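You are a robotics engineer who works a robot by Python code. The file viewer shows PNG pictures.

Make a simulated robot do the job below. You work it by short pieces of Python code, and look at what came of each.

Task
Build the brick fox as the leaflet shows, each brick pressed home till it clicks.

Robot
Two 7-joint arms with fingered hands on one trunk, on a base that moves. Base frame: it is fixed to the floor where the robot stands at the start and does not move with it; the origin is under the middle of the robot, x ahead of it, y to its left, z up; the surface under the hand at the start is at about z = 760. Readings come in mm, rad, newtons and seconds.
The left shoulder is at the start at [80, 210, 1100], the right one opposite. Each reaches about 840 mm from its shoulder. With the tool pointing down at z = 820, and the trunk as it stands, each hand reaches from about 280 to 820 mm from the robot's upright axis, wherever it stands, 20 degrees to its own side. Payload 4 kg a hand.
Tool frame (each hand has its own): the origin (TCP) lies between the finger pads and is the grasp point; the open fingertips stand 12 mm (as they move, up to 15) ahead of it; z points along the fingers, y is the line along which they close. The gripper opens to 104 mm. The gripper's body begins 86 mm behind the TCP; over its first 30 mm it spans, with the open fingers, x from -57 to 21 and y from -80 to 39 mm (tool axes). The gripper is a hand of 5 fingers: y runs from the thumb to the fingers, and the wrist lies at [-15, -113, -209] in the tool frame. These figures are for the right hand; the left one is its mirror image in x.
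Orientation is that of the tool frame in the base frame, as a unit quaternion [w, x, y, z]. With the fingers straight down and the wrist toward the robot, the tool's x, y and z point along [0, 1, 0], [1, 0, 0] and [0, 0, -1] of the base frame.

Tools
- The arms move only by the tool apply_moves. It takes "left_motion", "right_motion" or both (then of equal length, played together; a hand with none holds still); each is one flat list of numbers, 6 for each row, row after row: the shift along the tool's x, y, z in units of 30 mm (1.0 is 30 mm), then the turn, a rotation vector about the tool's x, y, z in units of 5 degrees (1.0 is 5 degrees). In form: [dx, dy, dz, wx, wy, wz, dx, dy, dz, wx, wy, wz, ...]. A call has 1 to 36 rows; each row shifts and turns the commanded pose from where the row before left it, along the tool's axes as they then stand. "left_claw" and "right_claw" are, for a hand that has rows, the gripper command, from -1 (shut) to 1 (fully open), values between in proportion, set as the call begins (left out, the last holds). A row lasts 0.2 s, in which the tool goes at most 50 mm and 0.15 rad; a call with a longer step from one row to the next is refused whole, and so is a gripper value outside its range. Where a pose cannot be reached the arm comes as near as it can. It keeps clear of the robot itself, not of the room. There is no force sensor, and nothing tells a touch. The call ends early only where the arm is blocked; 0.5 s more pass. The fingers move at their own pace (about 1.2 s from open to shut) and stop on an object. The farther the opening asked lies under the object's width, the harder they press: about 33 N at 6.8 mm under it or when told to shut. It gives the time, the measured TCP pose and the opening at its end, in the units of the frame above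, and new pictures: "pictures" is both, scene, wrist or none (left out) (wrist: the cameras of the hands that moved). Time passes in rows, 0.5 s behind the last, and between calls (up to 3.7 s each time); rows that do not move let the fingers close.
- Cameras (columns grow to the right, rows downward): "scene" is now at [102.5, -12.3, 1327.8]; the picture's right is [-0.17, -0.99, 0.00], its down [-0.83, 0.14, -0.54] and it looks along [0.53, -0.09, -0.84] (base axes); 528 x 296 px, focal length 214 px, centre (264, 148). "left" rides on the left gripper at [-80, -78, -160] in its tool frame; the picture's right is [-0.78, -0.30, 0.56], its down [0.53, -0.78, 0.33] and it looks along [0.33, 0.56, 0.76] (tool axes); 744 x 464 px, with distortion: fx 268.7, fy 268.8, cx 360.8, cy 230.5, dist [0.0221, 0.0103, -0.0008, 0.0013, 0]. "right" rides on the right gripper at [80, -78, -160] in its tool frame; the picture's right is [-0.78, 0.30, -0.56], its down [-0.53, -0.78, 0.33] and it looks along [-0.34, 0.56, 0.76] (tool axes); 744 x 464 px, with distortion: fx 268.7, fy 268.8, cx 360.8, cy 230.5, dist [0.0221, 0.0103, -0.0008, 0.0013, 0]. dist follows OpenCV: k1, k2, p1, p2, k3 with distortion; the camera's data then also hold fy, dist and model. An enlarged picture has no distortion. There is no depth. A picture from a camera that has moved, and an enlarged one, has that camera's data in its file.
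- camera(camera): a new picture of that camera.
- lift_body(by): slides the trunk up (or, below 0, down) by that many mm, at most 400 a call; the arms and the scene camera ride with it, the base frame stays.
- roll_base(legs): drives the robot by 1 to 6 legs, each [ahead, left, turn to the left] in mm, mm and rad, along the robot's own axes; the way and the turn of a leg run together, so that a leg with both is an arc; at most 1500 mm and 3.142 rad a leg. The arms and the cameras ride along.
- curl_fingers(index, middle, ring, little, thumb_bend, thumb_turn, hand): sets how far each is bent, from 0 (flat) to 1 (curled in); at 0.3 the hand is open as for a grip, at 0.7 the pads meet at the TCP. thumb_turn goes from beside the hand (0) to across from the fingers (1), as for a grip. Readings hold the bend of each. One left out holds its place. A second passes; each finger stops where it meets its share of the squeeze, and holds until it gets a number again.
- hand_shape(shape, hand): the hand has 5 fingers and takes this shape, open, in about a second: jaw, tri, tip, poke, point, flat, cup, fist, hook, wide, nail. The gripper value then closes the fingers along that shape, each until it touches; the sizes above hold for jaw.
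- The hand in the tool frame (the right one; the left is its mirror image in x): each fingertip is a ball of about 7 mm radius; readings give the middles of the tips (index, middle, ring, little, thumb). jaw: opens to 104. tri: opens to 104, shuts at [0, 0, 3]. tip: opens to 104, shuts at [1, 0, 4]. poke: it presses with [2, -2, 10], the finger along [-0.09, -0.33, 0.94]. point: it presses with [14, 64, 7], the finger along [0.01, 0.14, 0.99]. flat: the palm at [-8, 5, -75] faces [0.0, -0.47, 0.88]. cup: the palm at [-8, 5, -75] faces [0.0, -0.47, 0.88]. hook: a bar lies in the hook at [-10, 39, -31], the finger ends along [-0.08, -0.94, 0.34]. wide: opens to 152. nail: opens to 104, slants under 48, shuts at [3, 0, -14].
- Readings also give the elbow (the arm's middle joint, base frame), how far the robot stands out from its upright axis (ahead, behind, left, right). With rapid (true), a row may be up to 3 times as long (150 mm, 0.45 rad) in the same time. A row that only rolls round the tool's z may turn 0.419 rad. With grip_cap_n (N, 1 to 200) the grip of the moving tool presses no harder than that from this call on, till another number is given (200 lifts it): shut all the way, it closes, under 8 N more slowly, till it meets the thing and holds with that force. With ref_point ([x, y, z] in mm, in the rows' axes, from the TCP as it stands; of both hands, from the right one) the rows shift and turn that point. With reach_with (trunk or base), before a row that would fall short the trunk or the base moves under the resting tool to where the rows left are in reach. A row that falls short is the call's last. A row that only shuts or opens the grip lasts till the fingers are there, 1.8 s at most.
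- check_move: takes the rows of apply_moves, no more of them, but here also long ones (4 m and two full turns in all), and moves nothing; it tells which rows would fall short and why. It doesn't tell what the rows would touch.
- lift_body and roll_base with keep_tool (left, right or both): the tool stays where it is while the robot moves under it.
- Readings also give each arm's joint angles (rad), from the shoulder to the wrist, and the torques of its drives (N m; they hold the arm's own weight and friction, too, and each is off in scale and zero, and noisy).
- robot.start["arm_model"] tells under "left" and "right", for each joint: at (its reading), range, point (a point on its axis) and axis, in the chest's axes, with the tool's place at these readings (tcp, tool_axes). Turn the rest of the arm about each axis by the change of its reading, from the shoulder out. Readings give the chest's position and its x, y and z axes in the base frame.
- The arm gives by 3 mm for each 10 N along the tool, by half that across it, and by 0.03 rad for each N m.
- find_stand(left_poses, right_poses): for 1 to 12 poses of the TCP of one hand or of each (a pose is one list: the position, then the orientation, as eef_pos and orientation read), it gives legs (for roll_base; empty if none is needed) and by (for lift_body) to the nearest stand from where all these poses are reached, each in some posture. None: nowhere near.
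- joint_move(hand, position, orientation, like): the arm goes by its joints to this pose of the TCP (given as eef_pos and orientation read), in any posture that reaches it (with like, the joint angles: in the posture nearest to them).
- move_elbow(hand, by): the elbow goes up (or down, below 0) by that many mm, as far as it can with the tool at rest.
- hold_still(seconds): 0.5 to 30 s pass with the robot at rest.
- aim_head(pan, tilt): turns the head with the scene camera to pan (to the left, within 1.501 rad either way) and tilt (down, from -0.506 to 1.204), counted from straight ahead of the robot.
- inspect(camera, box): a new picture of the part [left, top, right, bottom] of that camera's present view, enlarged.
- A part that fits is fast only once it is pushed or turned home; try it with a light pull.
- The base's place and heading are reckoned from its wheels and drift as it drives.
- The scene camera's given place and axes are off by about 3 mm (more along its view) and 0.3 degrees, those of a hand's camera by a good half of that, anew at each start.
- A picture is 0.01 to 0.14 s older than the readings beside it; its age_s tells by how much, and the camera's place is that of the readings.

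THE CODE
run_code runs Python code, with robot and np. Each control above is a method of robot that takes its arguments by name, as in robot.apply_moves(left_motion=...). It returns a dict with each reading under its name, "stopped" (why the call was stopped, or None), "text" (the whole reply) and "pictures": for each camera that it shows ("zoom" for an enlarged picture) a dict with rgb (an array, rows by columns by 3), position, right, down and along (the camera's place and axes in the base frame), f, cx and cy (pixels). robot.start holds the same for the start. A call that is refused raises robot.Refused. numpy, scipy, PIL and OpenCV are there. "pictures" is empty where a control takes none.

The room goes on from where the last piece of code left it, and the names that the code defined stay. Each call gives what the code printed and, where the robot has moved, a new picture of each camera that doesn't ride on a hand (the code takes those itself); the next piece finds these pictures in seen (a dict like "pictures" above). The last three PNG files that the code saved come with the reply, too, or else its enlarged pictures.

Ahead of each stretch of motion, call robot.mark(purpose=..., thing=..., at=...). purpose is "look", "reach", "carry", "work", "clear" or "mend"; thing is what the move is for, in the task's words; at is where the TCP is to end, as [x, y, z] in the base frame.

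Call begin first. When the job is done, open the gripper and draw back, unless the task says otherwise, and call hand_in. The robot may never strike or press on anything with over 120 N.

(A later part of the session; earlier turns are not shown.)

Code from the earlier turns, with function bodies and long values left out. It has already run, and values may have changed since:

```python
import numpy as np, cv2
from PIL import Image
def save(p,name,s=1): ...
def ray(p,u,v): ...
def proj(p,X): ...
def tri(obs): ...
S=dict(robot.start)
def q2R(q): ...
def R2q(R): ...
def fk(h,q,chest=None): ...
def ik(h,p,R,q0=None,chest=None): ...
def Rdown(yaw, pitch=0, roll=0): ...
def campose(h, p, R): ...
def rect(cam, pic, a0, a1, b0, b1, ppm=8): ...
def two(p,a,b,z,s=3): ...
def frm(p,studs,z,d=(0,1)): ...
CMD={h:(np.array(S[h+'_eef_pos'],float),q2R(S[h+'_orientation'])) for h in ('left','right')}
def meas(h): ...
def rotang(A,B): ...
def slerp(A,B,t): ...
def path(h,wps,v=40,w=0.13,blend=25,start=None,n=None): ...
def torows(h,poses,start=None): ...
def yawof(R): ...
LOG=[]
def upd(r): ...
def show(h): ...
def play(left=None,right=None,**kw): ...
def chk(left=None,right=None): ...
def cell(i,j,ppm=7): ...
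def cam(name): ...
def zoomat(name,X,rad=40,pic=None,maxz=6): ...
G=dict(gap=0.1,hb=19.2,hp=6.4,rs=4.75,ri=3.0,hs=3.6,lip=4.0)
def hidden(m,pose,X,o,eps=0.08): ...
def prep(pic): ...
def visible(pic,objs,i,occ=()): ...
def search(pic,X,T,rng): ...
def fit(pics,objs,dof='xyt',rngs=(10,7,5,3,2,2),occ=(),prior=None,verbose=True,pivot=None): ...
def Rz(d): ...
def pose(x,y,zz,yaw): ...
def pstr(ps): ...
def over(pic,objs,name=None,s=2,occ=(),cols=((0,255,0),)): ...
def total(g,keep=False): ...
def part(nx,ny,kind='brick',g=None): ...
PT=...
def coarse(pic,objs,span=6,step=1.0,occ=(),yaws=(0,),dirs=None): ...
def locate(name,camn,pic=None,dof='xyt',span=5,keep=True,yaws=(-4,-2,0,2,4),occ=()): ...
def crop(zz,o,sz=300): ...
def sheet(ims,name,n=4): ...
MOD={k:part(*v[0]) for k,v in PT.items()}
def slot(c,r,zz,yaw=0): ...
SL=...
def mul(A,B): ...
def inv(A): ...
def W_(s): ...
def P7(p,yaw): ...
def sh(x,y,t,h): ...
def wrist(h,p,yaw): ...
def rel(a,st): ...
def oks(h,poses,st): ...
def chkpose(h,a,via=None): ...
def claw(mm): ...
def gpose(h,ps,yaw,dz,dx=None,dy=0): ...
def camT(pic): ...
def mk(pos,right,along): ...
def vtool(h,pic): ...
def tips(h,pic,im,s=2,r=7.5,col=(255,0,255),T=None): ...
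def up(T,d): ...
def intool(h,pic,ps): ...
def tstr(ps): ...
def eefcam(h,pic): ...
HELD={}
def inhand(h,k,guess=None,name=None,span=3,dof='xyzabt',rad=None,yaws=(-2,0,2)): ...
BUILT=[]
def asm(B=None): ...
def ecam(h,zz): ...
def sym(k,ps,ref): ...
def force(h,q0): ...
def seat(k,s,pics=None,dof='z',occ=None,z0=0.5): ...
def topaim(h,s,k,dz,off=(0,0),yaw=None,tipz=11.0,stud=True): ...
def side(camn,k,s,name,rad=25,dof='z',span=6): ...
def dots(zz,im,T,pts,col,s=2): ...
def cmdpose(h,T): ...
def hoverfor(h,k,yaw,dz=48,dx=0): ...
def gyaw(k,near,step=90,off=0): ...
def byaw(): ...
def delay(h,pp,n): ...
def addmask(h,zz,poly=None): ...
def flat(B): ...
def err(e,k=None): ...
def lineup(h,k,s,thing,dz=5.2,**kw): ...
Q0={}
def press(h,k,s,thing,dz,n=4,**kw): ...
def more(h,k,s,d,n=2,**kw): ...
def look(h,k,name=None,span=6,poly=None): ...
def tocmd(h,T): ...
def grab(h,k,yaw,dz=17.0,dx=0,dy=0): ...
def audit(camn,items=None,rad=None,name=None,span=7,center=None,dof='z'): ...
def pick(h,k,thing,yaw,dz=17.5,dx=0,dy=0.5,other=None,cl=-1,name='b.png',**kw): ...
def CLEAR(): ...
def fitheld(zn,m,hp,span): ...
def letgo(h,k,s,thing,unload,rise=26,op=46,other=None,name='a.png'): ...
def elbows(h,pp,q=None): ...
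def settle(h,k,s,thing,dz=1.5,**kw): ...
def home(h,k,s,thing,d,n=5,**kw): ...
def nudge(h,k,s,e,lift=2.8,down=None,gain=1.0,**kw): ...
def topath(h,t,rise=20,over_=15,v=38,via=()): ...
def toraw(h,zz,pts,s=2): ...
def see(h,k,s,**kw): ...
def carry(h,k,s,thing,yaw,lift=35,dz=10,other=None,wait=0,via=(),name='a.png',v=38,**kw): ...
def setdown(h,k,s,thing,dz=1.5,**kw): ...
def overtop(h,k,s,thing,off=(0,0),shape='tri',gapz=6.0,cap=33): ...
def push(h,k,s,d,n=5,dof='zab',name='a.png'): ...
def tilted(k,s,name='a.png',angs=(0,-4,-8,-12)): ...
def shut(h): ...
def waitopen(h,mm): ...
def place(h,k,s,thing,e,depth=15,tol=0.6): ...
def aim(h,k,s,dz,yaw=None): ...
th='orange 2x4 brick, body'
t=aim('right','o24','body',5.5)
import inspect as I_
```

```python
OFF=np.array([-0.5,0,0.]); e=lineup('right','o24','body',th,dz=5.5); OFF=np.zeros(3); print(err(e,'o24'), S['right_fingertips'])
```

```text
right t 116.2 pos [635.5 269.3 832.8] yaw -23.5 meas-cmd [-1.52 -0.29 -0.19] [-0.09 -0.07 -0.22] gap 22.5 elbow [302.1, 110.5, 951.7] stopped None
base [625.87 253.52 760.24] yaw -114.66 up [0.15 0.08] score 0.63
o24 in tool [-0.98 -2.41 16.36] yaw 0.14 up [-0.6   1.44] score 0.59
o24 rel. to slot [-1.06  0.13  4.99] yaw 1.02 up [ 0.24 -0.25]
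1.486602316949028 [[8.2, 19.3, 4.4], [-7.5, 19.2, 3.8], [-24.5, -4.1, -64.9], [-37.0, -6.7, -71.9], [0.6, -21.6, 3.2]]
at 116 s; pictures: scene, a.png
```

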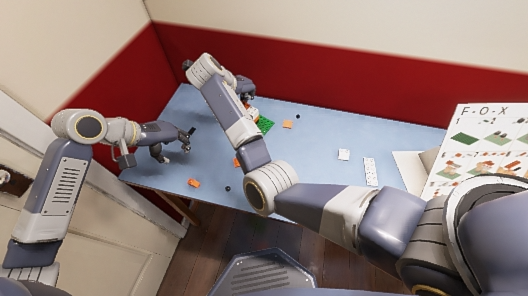

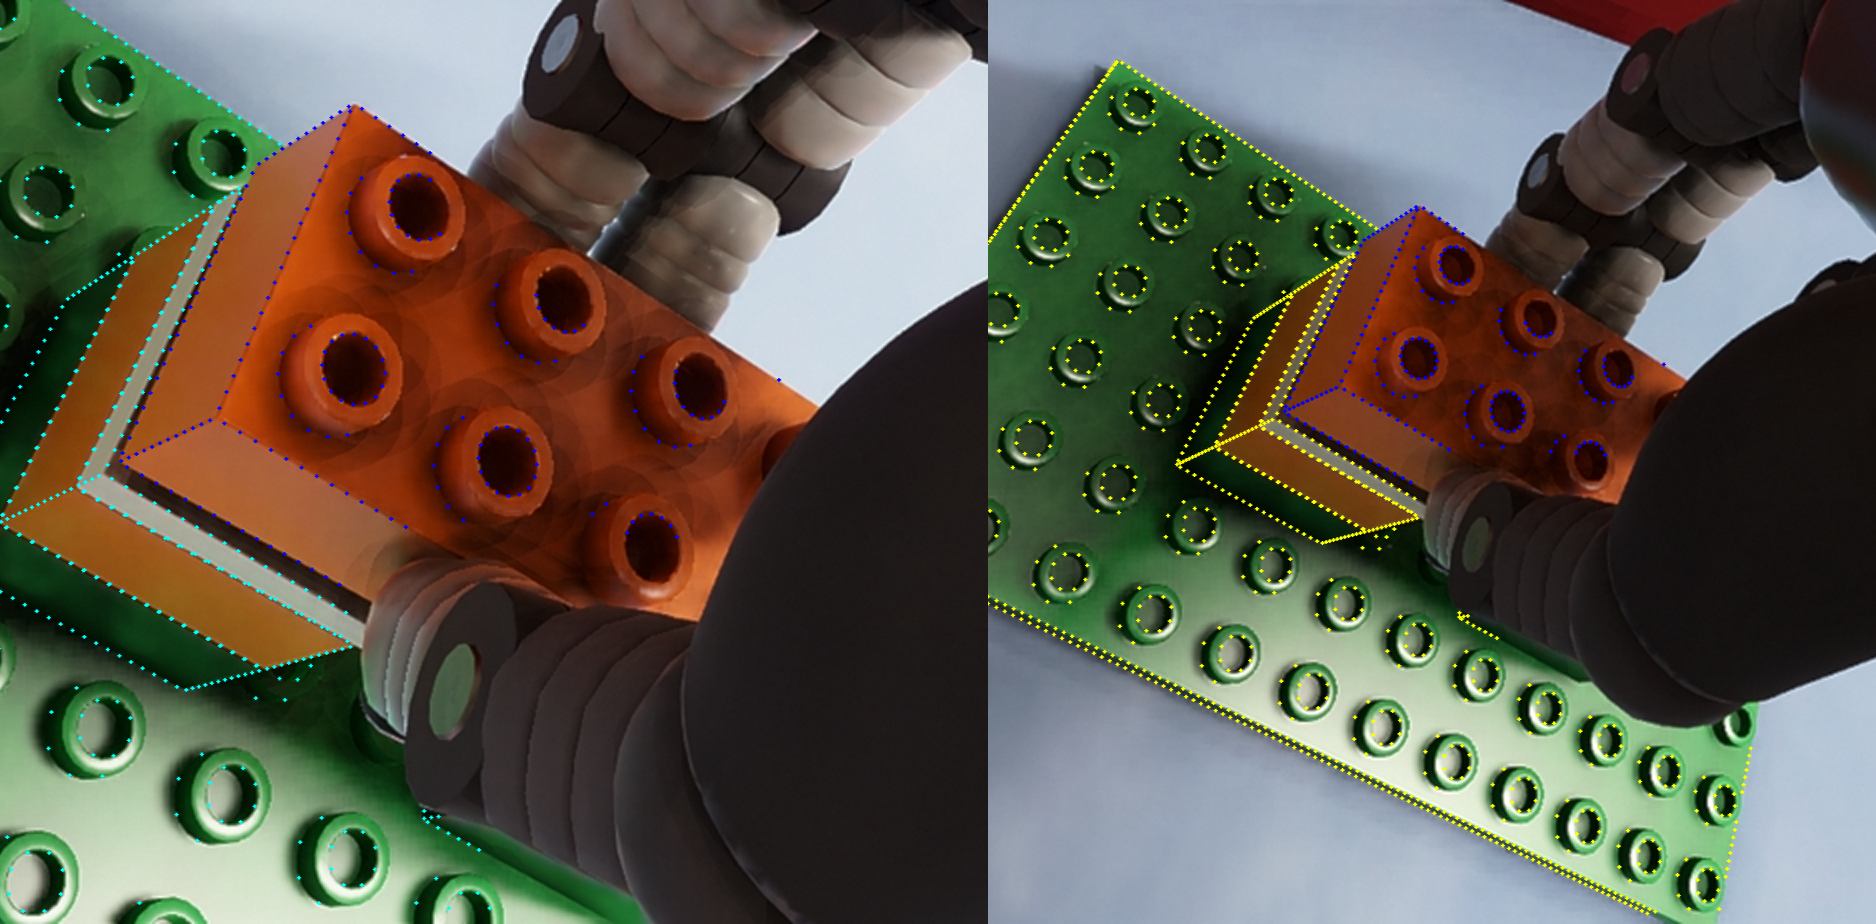

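```python
e=place('right','o24','body',th,e,depth=17); print(S['right_fingertips'])
```

```text
right t 117.2 pos [635.4 268.5 832.5] yaw -24.1 meas-cmd [-1.15 -0.17  3.01] [-0.   -0.16  0.22] gap 22.6 elbow [302.6, 116.8, 955.8] stopped None
force (array([-0.16, -0.07,  3.68]), np.float64(3.6))
base [626.55 253.48 761.32] yaw -114.50 up [ 0.02 -0.03] score 0.62
o24 in tool [-1.06 -2.41 16.19] yaw 0.35 up [-0.44  1.48] score 0.60
o24 rel. to slot [-0.11 -0.22  3.75] yaw 0.08 up [-0.2   0.08]
right t 118.6 pos [636.5 270.3 828.1] yaw -24.6 meas-cmd [-0.05  1.63 15.61] [ 0.38 -0.74 -0.28] gap 26.6 elbow [307.0, 110.3, 955.7] stopped None
force (array([-3.36, -2.49, 24.21]), np.float64(21.9))
base [626.19 253.55 761.29] yaw -114.46 up [0.03 0.06] score 0.61
o24 in tool [-3.12 -3.59 13.22] yaw -0.25 up [2.67 2.18] score 0.57
o24 rel. to slot [-0.34 -0.75  2.3 ] yaw 0.04 up [-2.64  0.44]
seat o24 [-0.    0.   -0.33] yaw 0.00 up [0. 0.] score 0.28
PRESSED
[[8.1, 17.8, 3.8], [-8.7, 18.1, 2.6], [-24.5, -4.1, -64.9], [-37.0, -6.7, -71.9], [-1.3, -22.6, 2.0]]
at 119 s; pictures: scene, a.png
```

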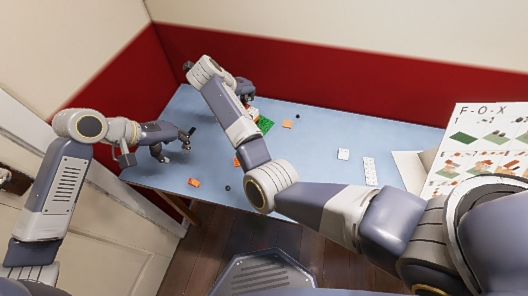

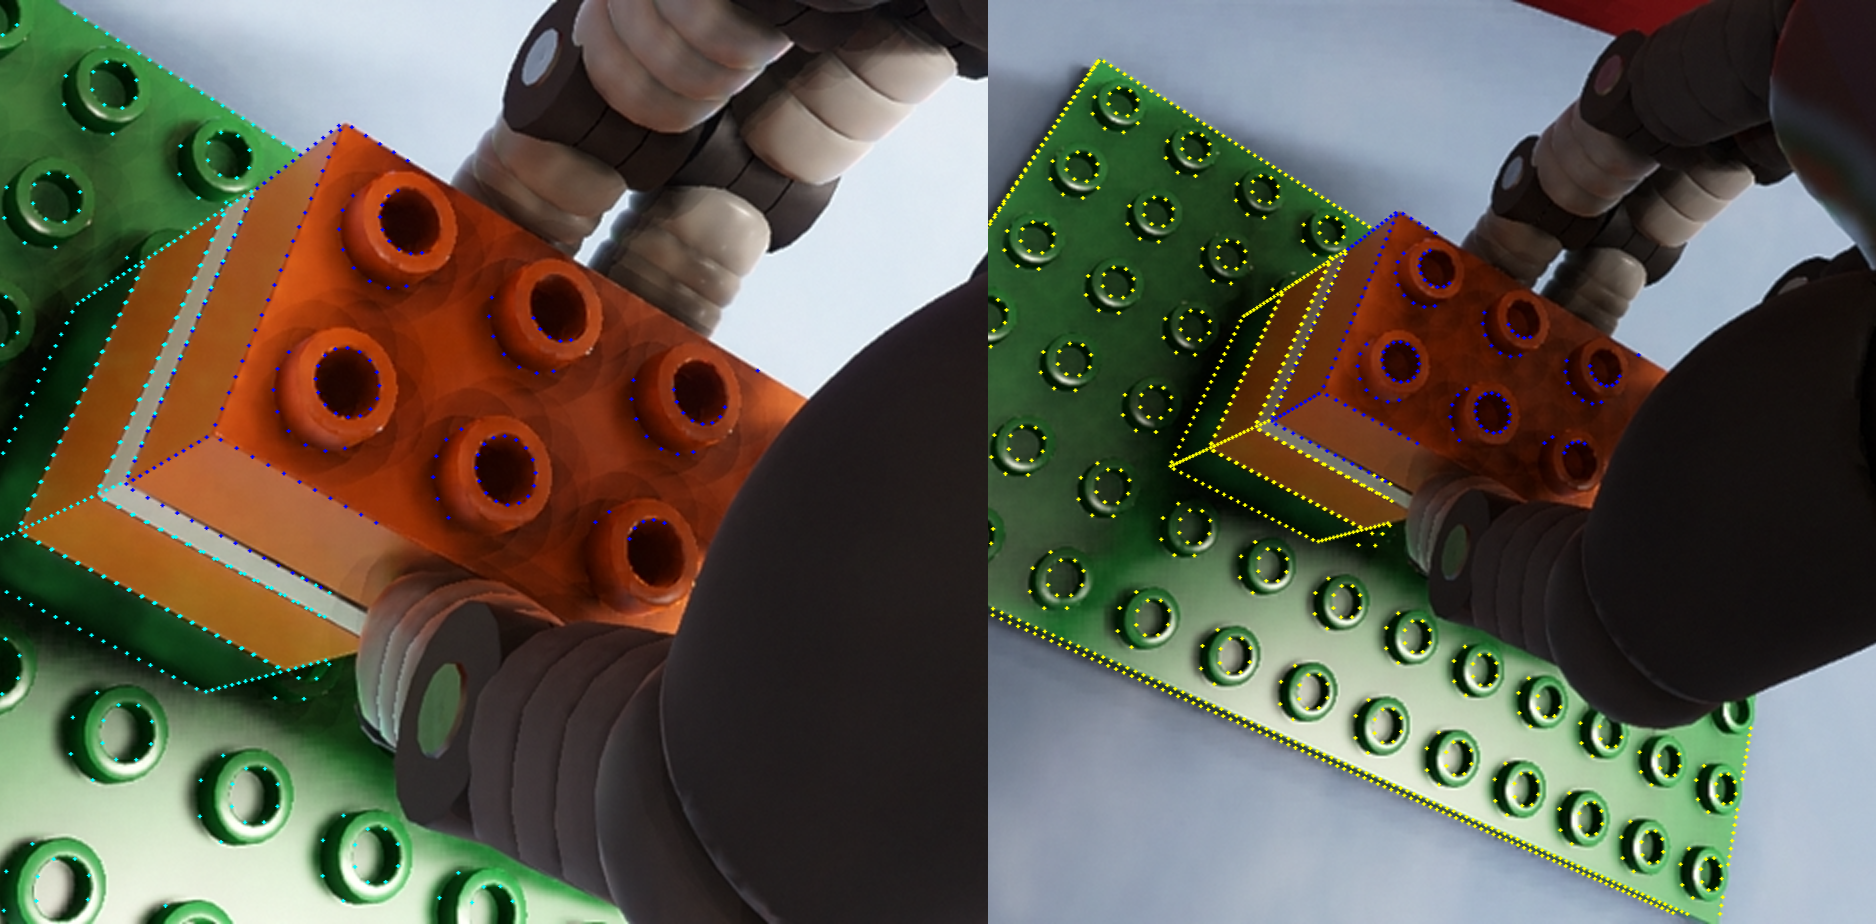

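```python
pp=cam('left'); zz=zoomat('left',W_('body')[0]+[0,0,5],55,pp); save(zz,'a.png') if False else Image.fromarray(cv2.resize(zz['rgb'],None,fx=2,fy=2,interpolation=cv2.INTER_CUBIC)).save('a.png')
pp=cam('scene'); zz=zoomat('scene',W_('body')[0]+[0,0,5],55,pp); Image.fromarray(zz['rgb']).save('b.png')
```

```text
at 119 s; pictures: a.png, b.png
```

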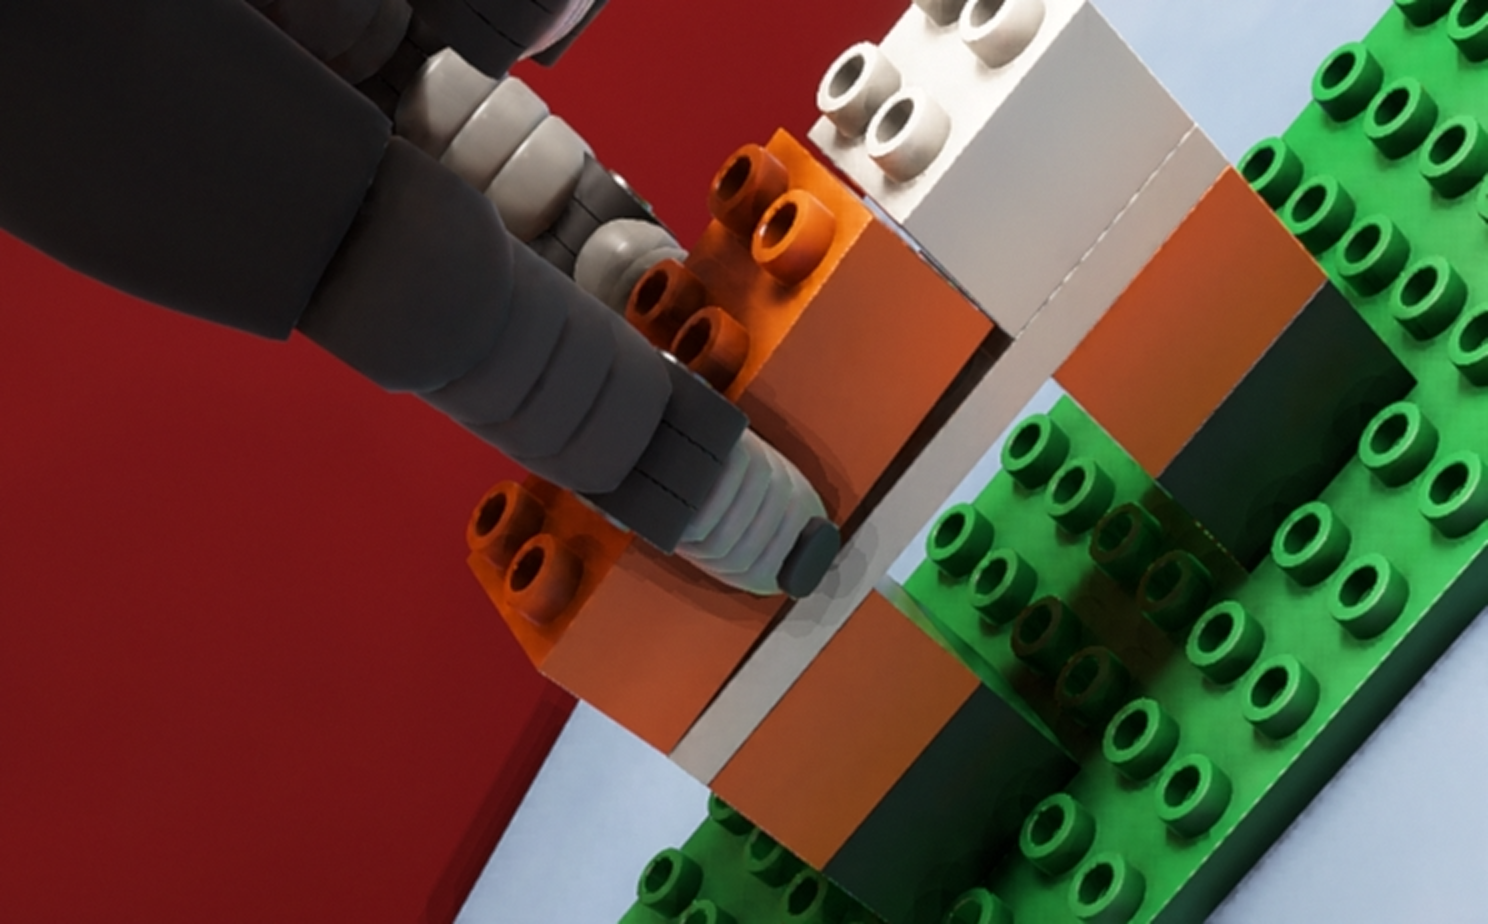

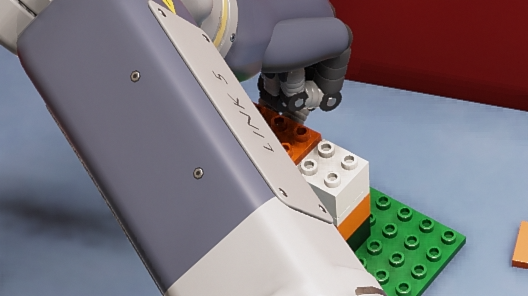

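```python
def lview(s,rad=55,name='b.png',camn='left',dz=5):
    pp=cam(camn); zz=zoomat(camn,W_(s)[0]+[0,0,dz],rad,pp); Image.fromarray(cv2.resize(zz['rgb'],None,fx=1.5,fy=1.5,interpolation=cv2.INTER_CUBIC)).save(name); return zz
robot.mark(purpose='work',thing=th,at=[float(x) for x in W_('body')[0]+[0,0,13]])
play(right=path('right',[up(CMD['right'],-8)],n=4),grip_cap_n=28); print(force('right',Q0['right']),S['right_fingertips'])
e=see('right','o24','body',span=3); seat('o24','body'); lview('body');
```

```text
right t 119.6 pos [635.8 270.3 823.7] yaw -24.9 meas-cmd [-0.75  1.63 19.21] [ 0.63 -1.13 -0.59] gap 24.7 elbow [306.6, 109.0, 954.5] stopped None
(array([-4.75, -3.77, 31.69]), np.float64(28.4)) [[9.0, 18.1, 3.1], [-8.2, 18.1, 3.5], [-24.5, -4.1, -64.9], [-37.0, -6.7, -71.9], [-0.5, -22.0, 1.7]]
base [625.98 254.71 759.29] yaw -114.53 up [-0.03  0.05] score 0.61
o24 in tool [-2.19 -3.2  12.79] yaw -0.60 up [0.5  1.85] score 0.59
o24 rel. to slot [-0.15 -0.25  0.32] yaw 0.21 up [-0.11 -0.09]
seat o24 [-0.   -0.   -0.35] yaw -0.00 up [0. 0.] score 0.50
at 120 s; pictures: scene, a.png, b.png
```

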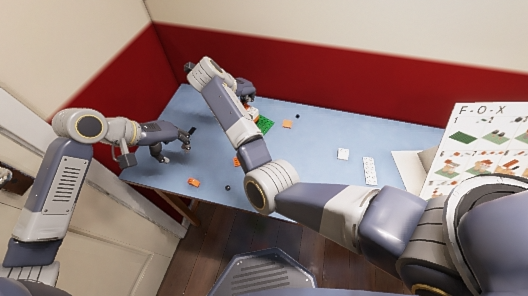

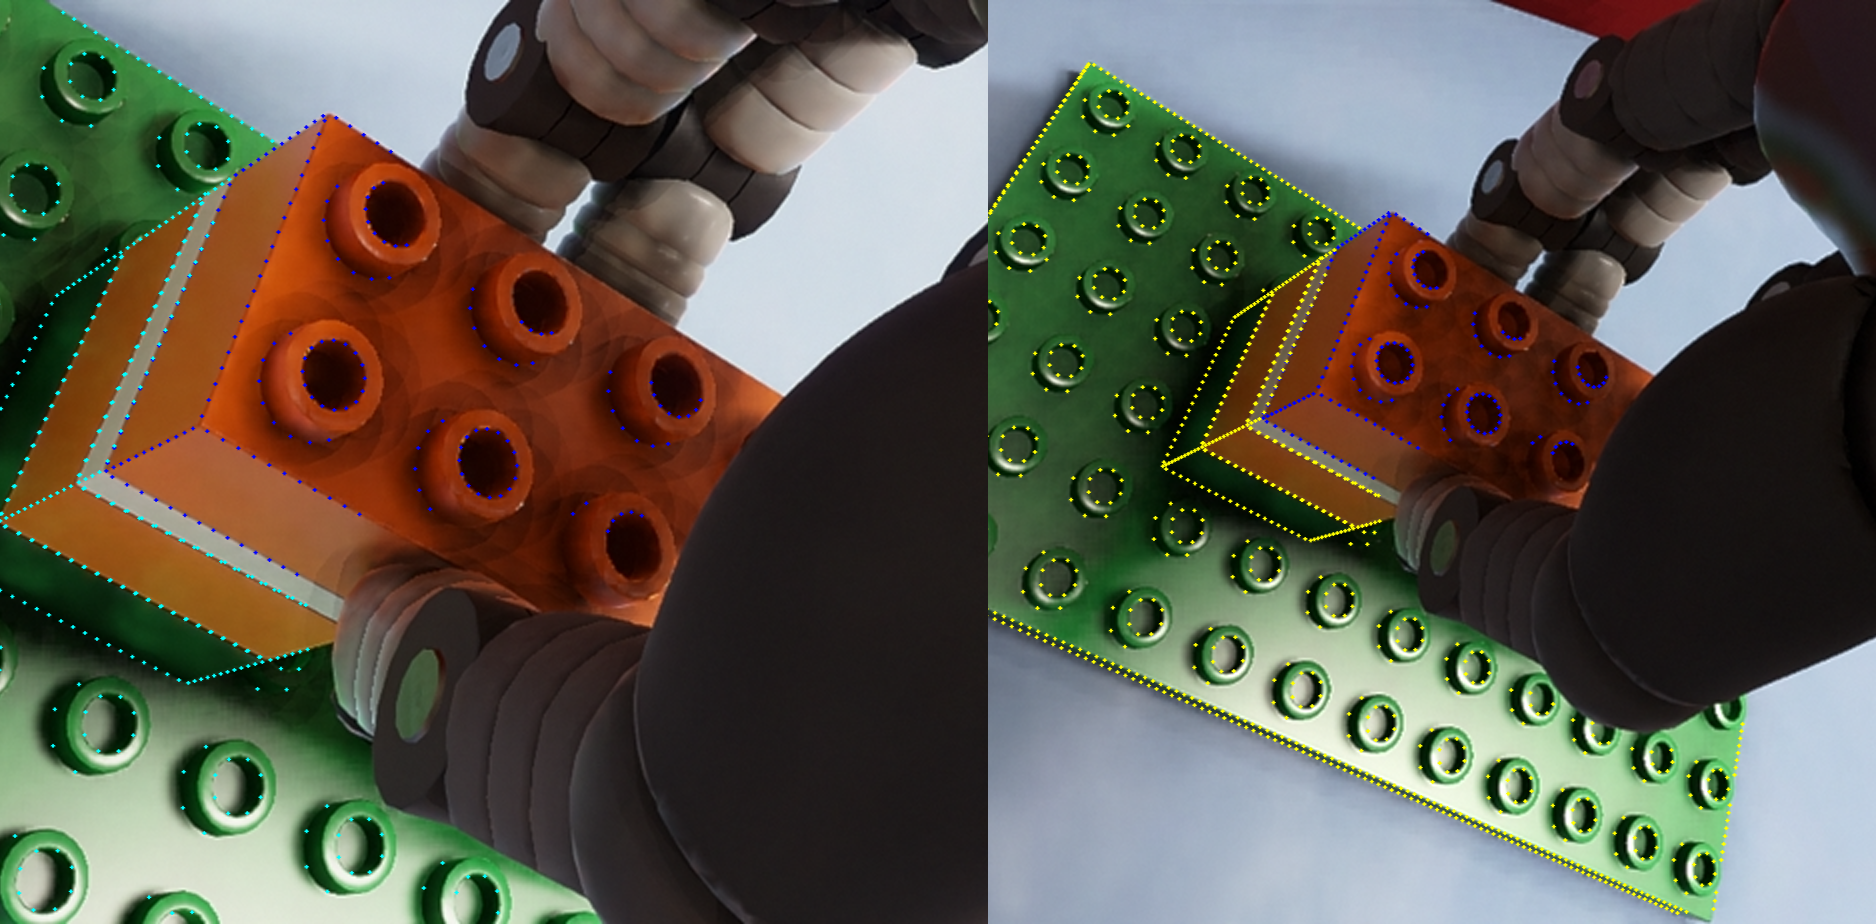

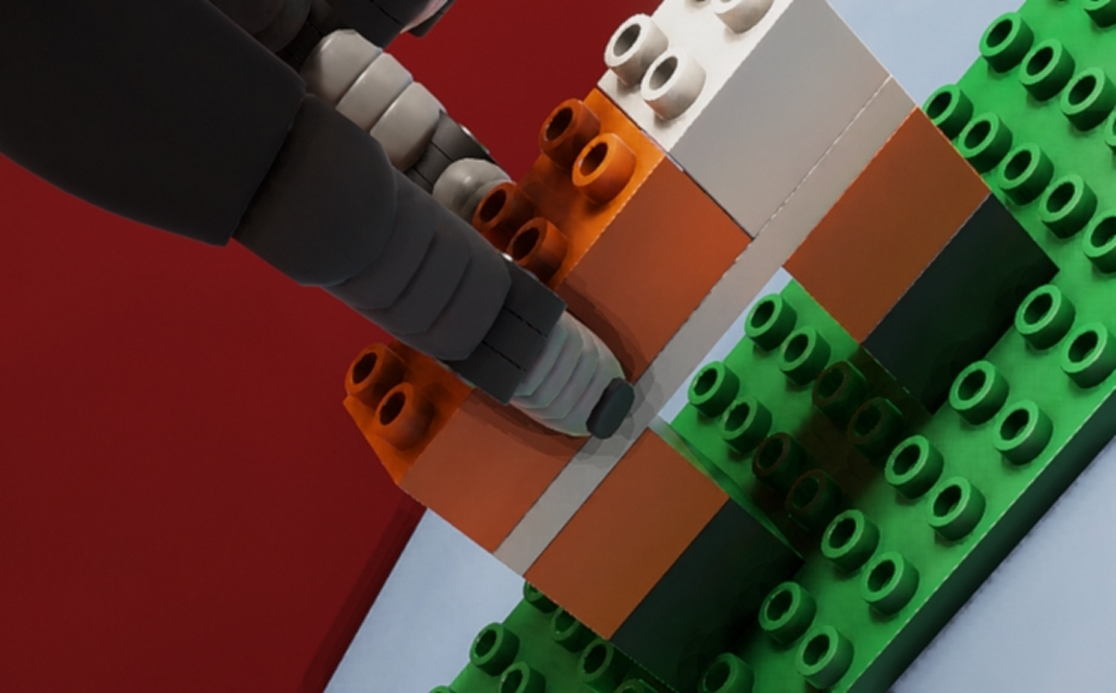

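```python
BUILT.append(('o24','body'))
e=letgo('right','o24','body',th,17,rise=30,op=46); lview('body')
for camn in ('left',): audit(camn,rad=70,dof='z')
k='wplateB'; y=gyaw(k,-88); t=hoverfor('right',k,y,dz=45,dx=16); print(y,t[0])
a=CMD['right']
pp=path('right',[((560,130,880),Rdown(-40)),((515,-100,850),Rdown(-80)),t],v=42)
r=chk(right=pp); print(len(pp))
```

```text
right t 120.4 pos [636.3 269.1 826.1] yaw -24.9 meas-cmd [-0.25  0.43  4.61] [ 0.16 -0.2  -0.6 ] gap 23.3 elbow [307.4, 114.2, 955.4] stopped None
right t 122.3 pos [636.2 270.8 853. ] yaw -24.5 meas-cmd [-0.35  2.13  1.51] [-0.12  0.03 -0.19] gap 47.0 elbow [304.3, 121.1, 964.0] stopped None
base [626.78 254.5  761.36] yaw -114.41 up [-0.07  0.23] score 0.58
seat o24 [-0.   -0.   -0.07] yaw -0.00 up [-0. -0.] score 0.57
left base [625.96 253.43 759.67] yaw -114.42 up [ 0.16 -0.08] 0.52
seat blackB [-0.   -0.    0.08] yaw 0.00 up [-0.  0.] score 0.53
seat blackA [-0.   -0.    0.19] yaw 0.00 up [-0.  0.] score 0.69
seat orangeA [-0.   -0.    0.21] yaw 0.00 up [-0.  0.] score 0.59
seat orangeB [-0.   -0.    0.01] yaw 0.00 up [-0.  0.] score 0.49
seat wplateA [-0.   -0.    0.04] yaw 0.00 up [-0.  0.] score 0.57
seat white22 [-0.   -0.    0.11] yaw 0.00 up [-0.  0.] score 0.50
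seat o24 [-0.   -0.    0.06] yaw 0.00 up [-0.  0.] score 0.42
-87.70437588357018 [ 505.27 -172.43  805.  ]
every row is in reach
right fingertips at the last pose, as now bent (base frame): [[514.0, -201.0, 800.0], [496.0, -202.0, 800.0], [479.0, -166.0, 859.0], [467.0, -165.0, 866.0], [503.0, -140.0, 801.0]]
13
at 122 s; pictures: scene, a.png, b.png
```

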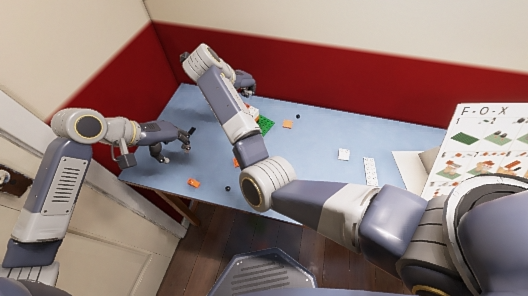

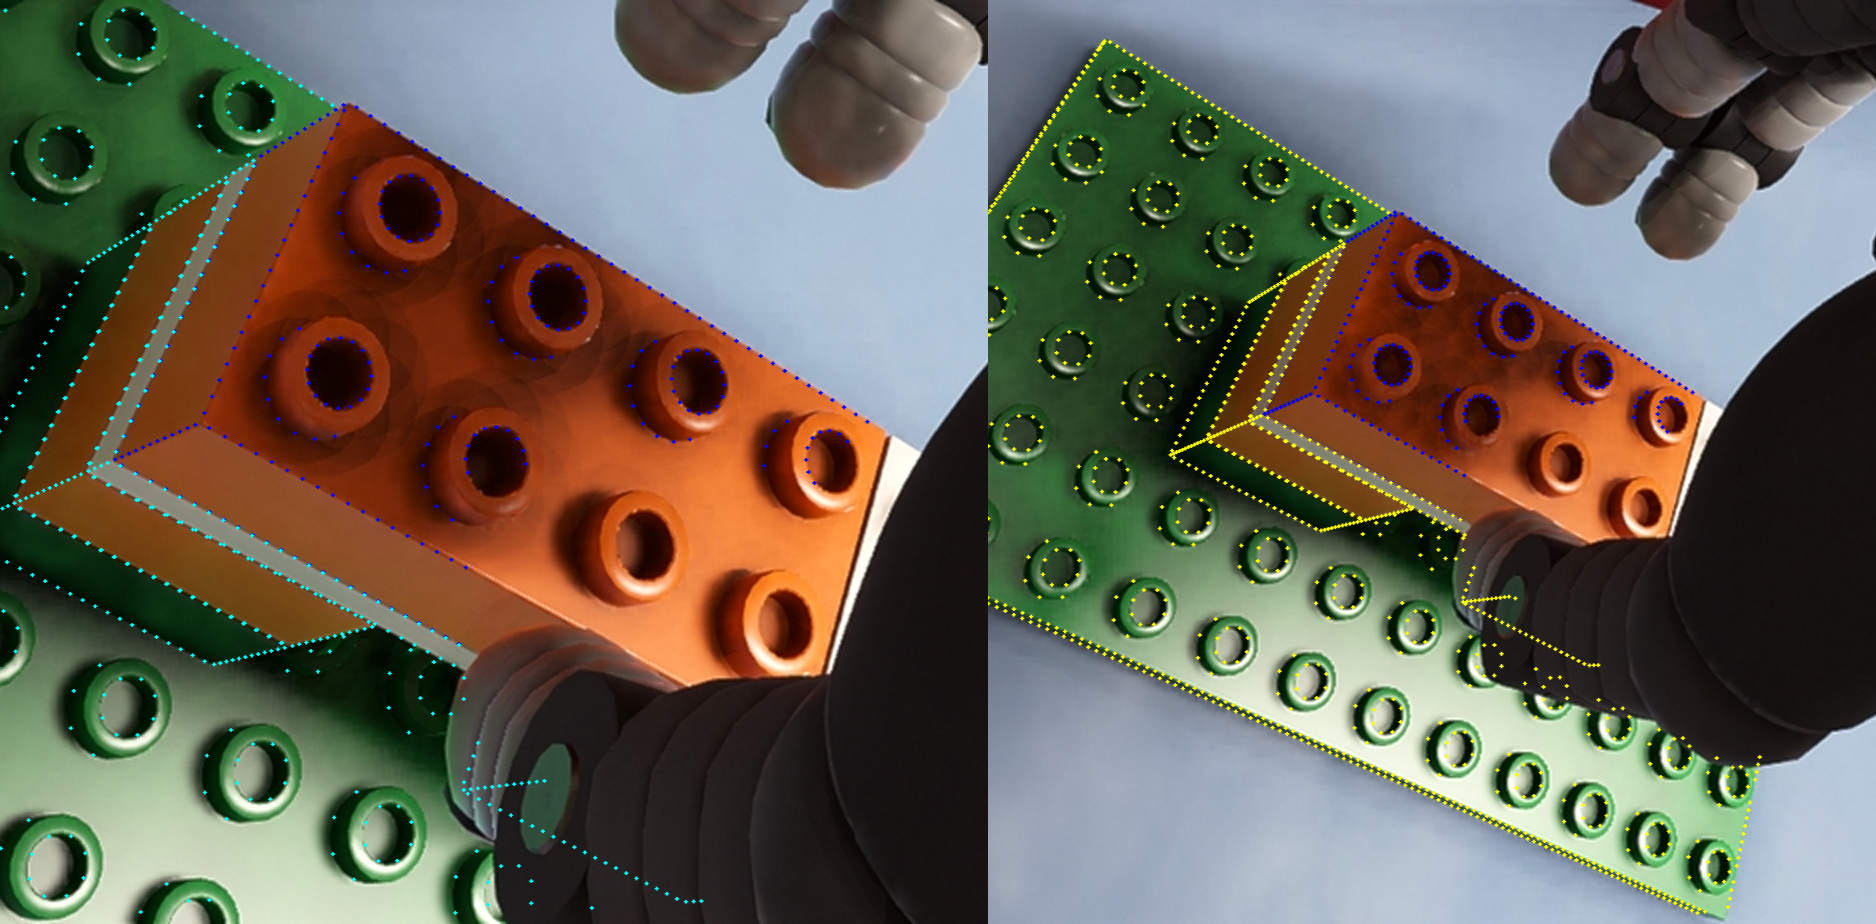

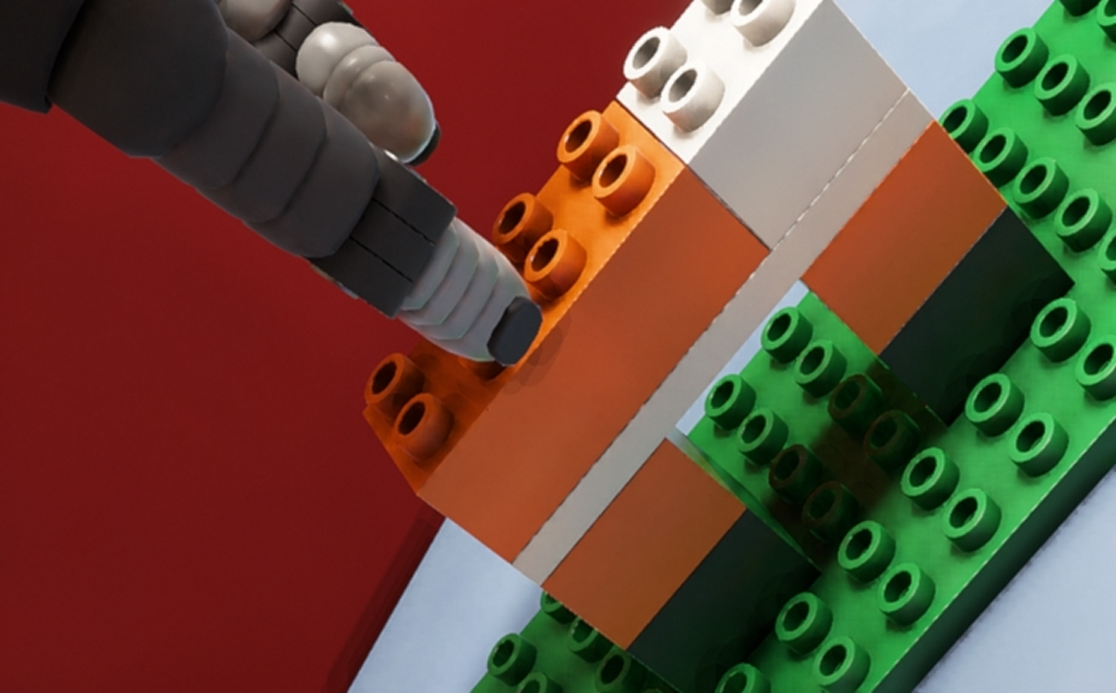

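```python
th='white 2x6 plate, neck'
pp=path('right',[((628,255,872),Rdown(-26)),((560,100,875),Rdown(-48)),((515,-100,845),Rdown(-80)),t],v=42)
r=chk(right=pp)
if 'short' not in r['text']:
    robot.mark(purpose='reach',thing=th,at=[float(x) for x in t[0]])
    play(right=pp,right_claw=claw(44)); look('right',k,name='a.png'); print(S['right_fingertips'],S['right_joint angles'])
```

```text
every row is in reach
right fingertips at the last pose, as now bent (base frame): [[515.0, -201.0, 800.0], [497.0, -202.0, 800.0], [479.0, -166.0, 859.0], [467.0, -165.0, 866.0], [503.0, -140.0, 801.0]]
right t 126.1 pos [ 503.2 -173.   806.7] yaw -87.7 meas-cmd [-2.07 -0.57  1.7 ] [ 0.11  0.12 -0.  ] gap 43.1 elbow [240.5, 45.5, 877.2] stopped None
right wplateB [ 488.88 -176.07  761.9 ] yaw 2.00 up [0. 0.] moved 3.0 score 0.44
[[8.8, 28.7, 4.0], [-8.1, 28.8, 4.4], [-25.2, -7.4, -54.5], [-36.1, -8.5, -61.6], [-0.1, -30.2, 3.5]] [-0.712, 0.55, 1.232, 1.866, -1.157, -1.682, 0.99]
at 126 s; pictures: scene, a.png
```

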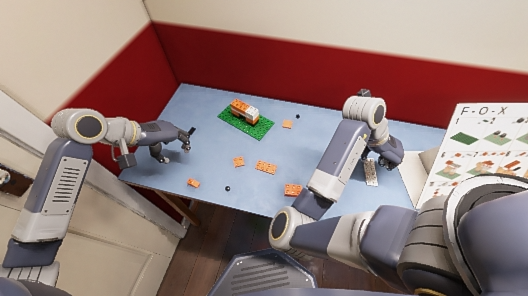

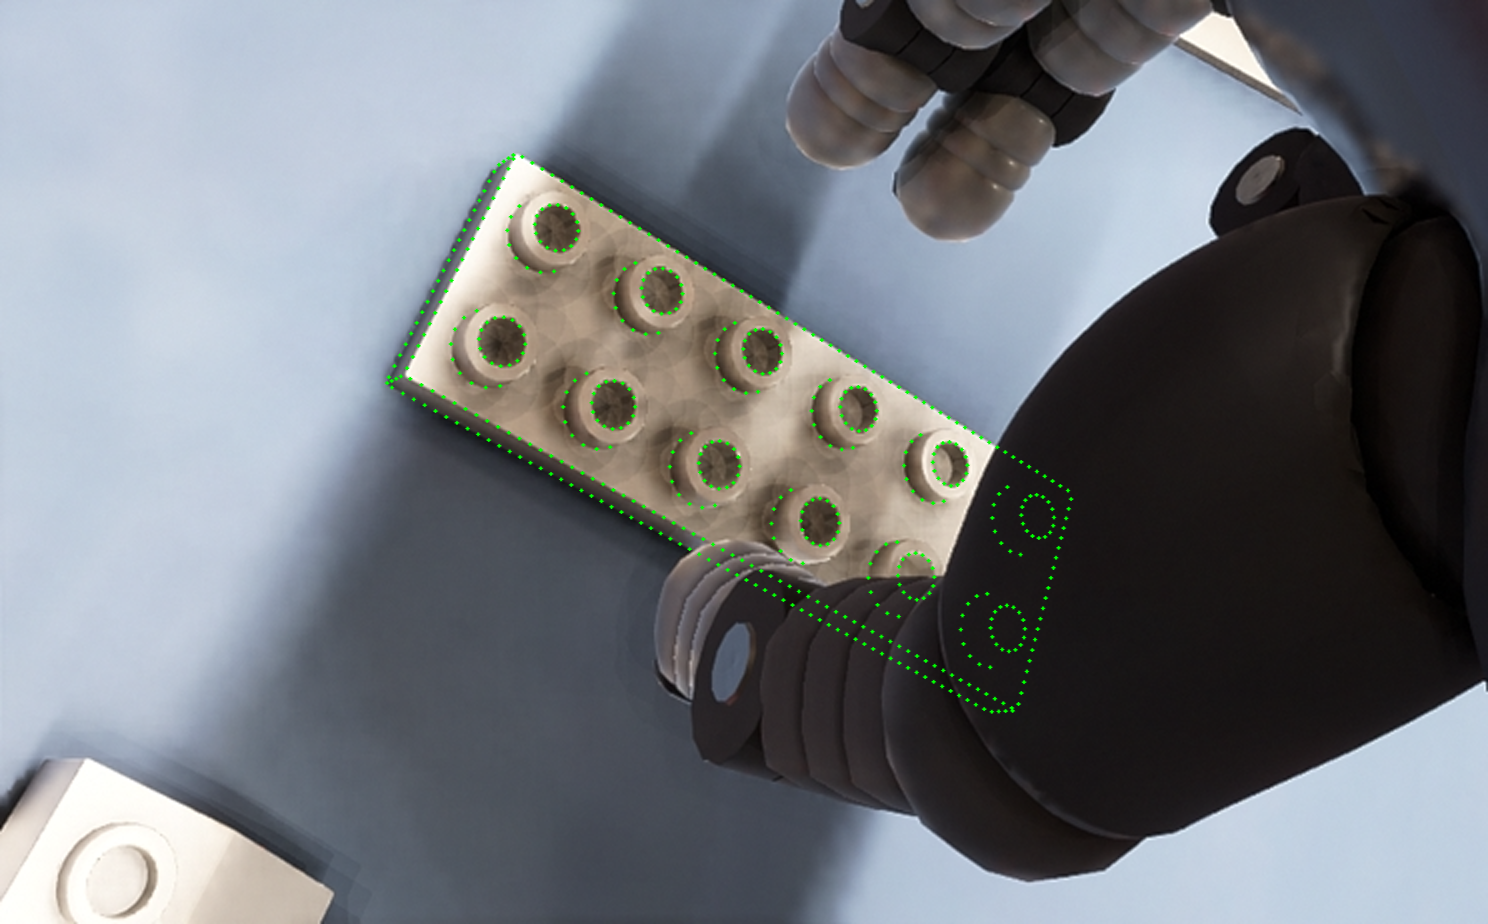

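```python
h='right'; Q0[h]=np.array(S[h+'_joint torques'])
t=grab(h,k,gyaw(k,-88),12.3,16,0.5); robot.mark(purpose='reach',thing=th,at=[float(x) for x in t[0]])
play(right=path(h,[t],n=4)); print(force(h,Q0[h]),S['right_fingertips']); look(h,k,span=3,name='a.png'); HELD[h]=mul(inv(meas(h)),PT[k][1]); print(tstr(HELD[h]))
```

```text
right t 127.2 pos [ 506.4 -176.2  773. ] yaw -87.7 meas-cmd [-0.55 -0.76  0.5 ] [ 0.35 -0.11  0.29] gap 43.1 elbow [226.6, 32.6, 868.1] stopped None
(array([ 0.14,  0.25, -0.52]), np.float64(-0.7)) [[8.8, 28.7, 4.0], [-8.1, 28.8, 4.4], [-25.2, -7.4, -54.5], [-36.1, -8.5, -61.6], [-0.1, -30.2, 3.5]]
right wplateB [ 489.42 -176.29  760.79] yaw 2.11 up [0. 0.] moved 0.6 score 0.35
[-17.02  -0.54  12.15] yaw 0.18 up [ 0.23 -0.22]
at 127 s; pictures: scene, a.png
```

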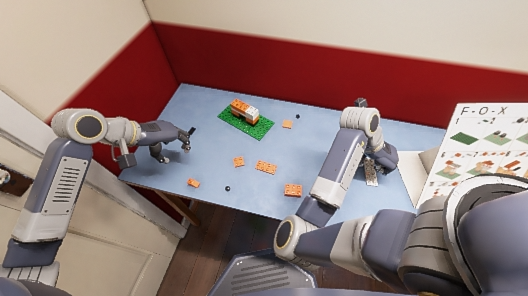

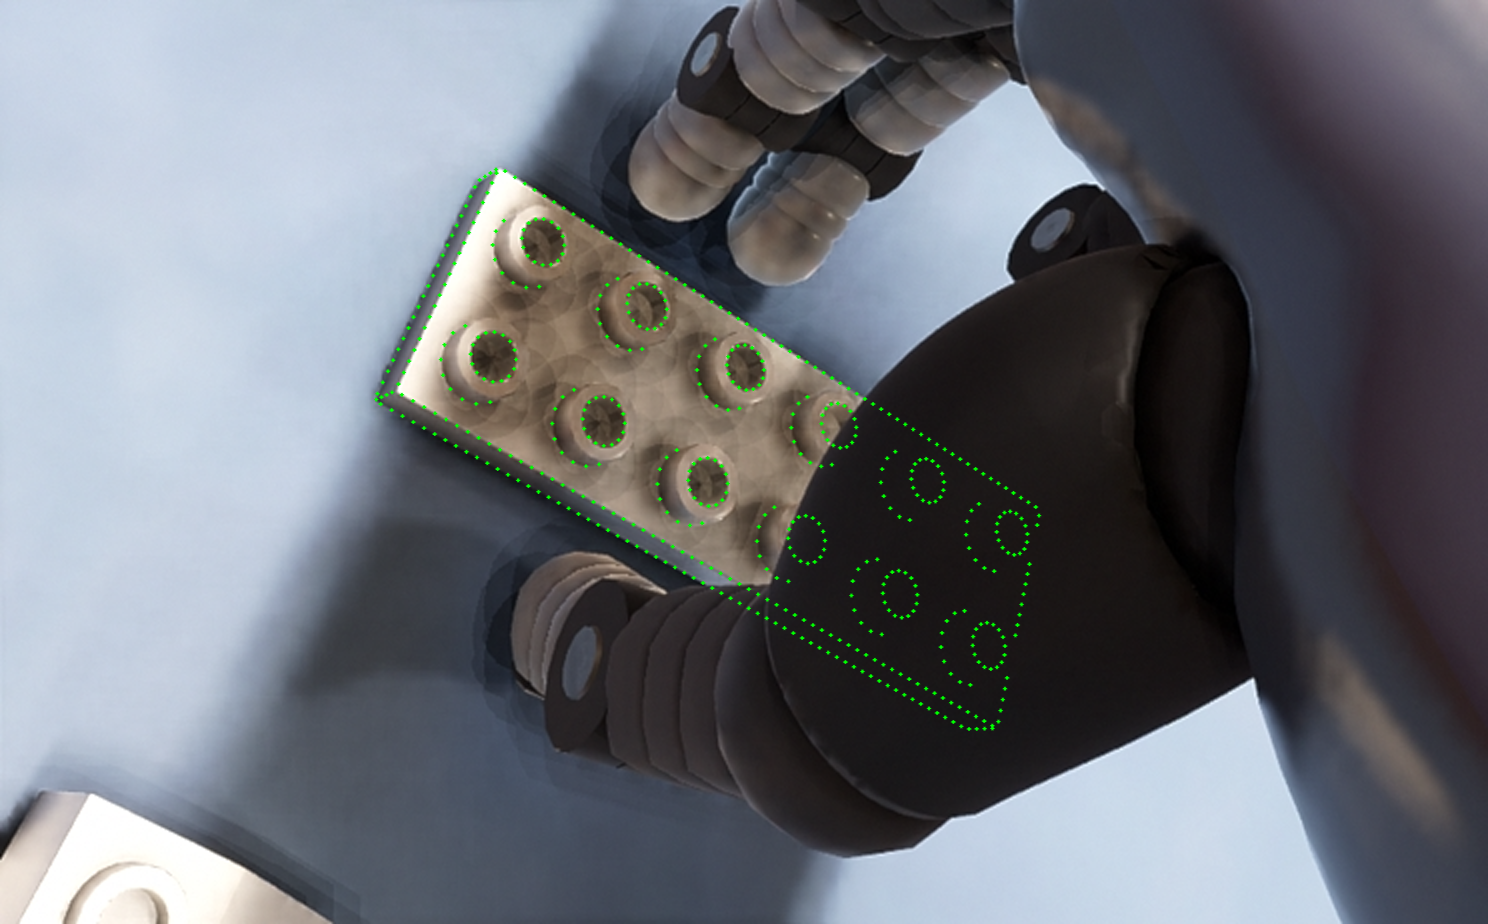

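```python
play(right=[up(CMD[h],-3.0)]); F=force(h,Q0[h]); print(F,S['right_fingertips'])
look(h,k,span=3); HELD[h]=mul(inv(meas(h)),PT[k][1]); print(tstr(HELD[h]))
```

```text
right t 127.6 pos [ 505.8 -174.8  772.9] yaw -87.7 meas-cmd [-1.15  0.64  3.4 ] [ 0.23 -0.23  0.29] gap 43.4 elbow [222.3, 32.7, 866.3] stopped None
(array([-0.03,  0.89,  4.49]), np.float64(3.8)) [[8.8, 28.7, 4.0], [-8.2, 29.3, 3.3], [-25.2, -7.4, -54.5], [-36.1, -8.5, -61.6], [-0.1, -30.2, 3.5]]
right wplateB [ 489.06 -175.42  762.12] yaw 2.07 up [0. 0.] moved 0.9 score 0.35
[-16.82  -0.03  10.67] yaw 0.22 up [ 0.35 -0.11]
at 128 s; pictures: scene, 606_zoom.png
```

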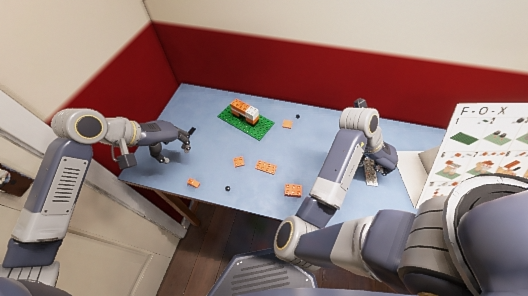

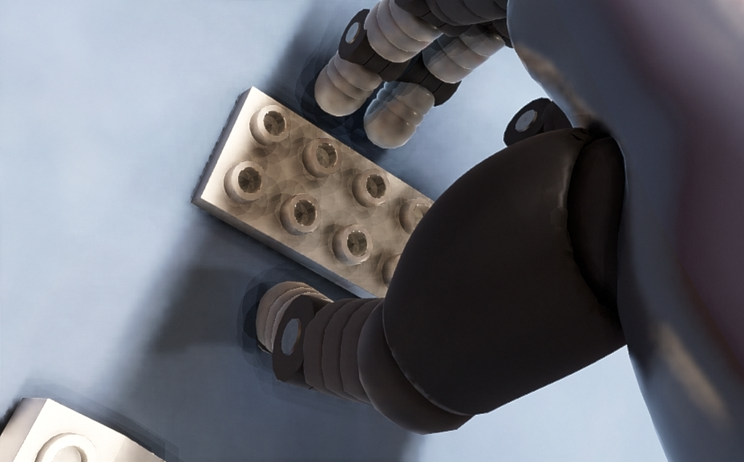

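```python
play(right=[CMD[h]],right_claw=-1,grip_cap_n=12); print(force(h,Q0[h]),S['right_fingertips']); inhand(h,k,name='a.png');
```

```text
right t 128.3 pos [ 507.1 -174.4  771.3] yaw -87.7 meas-cmd [0.15 1.04 1.8 ] [ 0.24 -0.34  0.29] gap 34.6 elbow [222.3, 32.7, 866.3] stopped None
(array([0.23, 0.39, 4.97]), np.float64(4.7)) [[8.9, 22.4, 3.9], [-9.5, 21.9, 4.0], [-25.2, -7.4, -54.5], [-36.1, -8.5, -61.6], [0.7, -25.2, 3.9]]
right wplateB in tool [-17.25  -0.53  10.64] yaw -0.87 up [ 0.53 -0.39] score 0.31
at 128 s; pictures: scene, a.png
```

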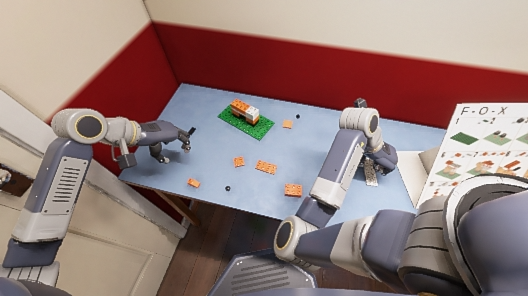

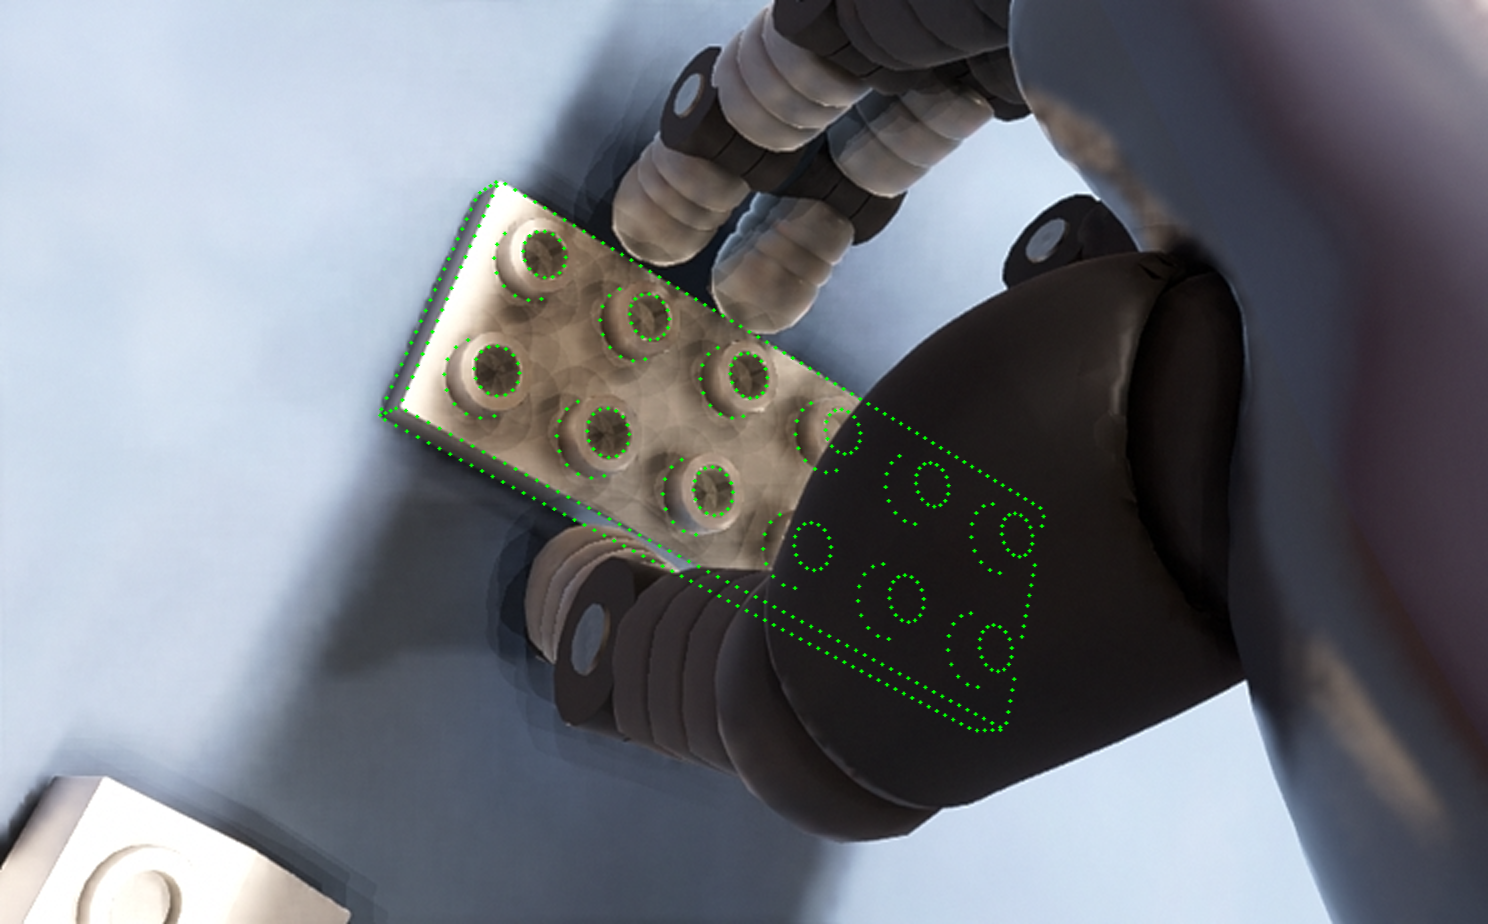

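```python
play(right=[CMD[h]]*2); print(force(h,Q0[h]),S['right_fingertips']); inhand(h,k,name='a.png');
```

```text
right t 129.2 pos [ 507.2 -174.9  771.3] yaw -87.7 meas-cmd [0.25 0.54 1.8 ] [ 0.23 -0.23  0.29] gap 29.2 elbow [222.3, 32.7, 866.3] stopped None
(array([-0.01,  0.92,  4.63]), np.float64(3.9)) [[8.7, 18.7, 3.9], [-7.4, 18.6, 3.7], [-25.4, -7.5, -58.1], [-36.3, -7.7, -65.4], [-0.1, -22.5, 2.7]]
right wplateB in tool [-17.32  -2.17  10.63] yaw -0.36 up [ 0.28 -0.16] score 0.28
at 129 s; pictures: scene, a.png
```

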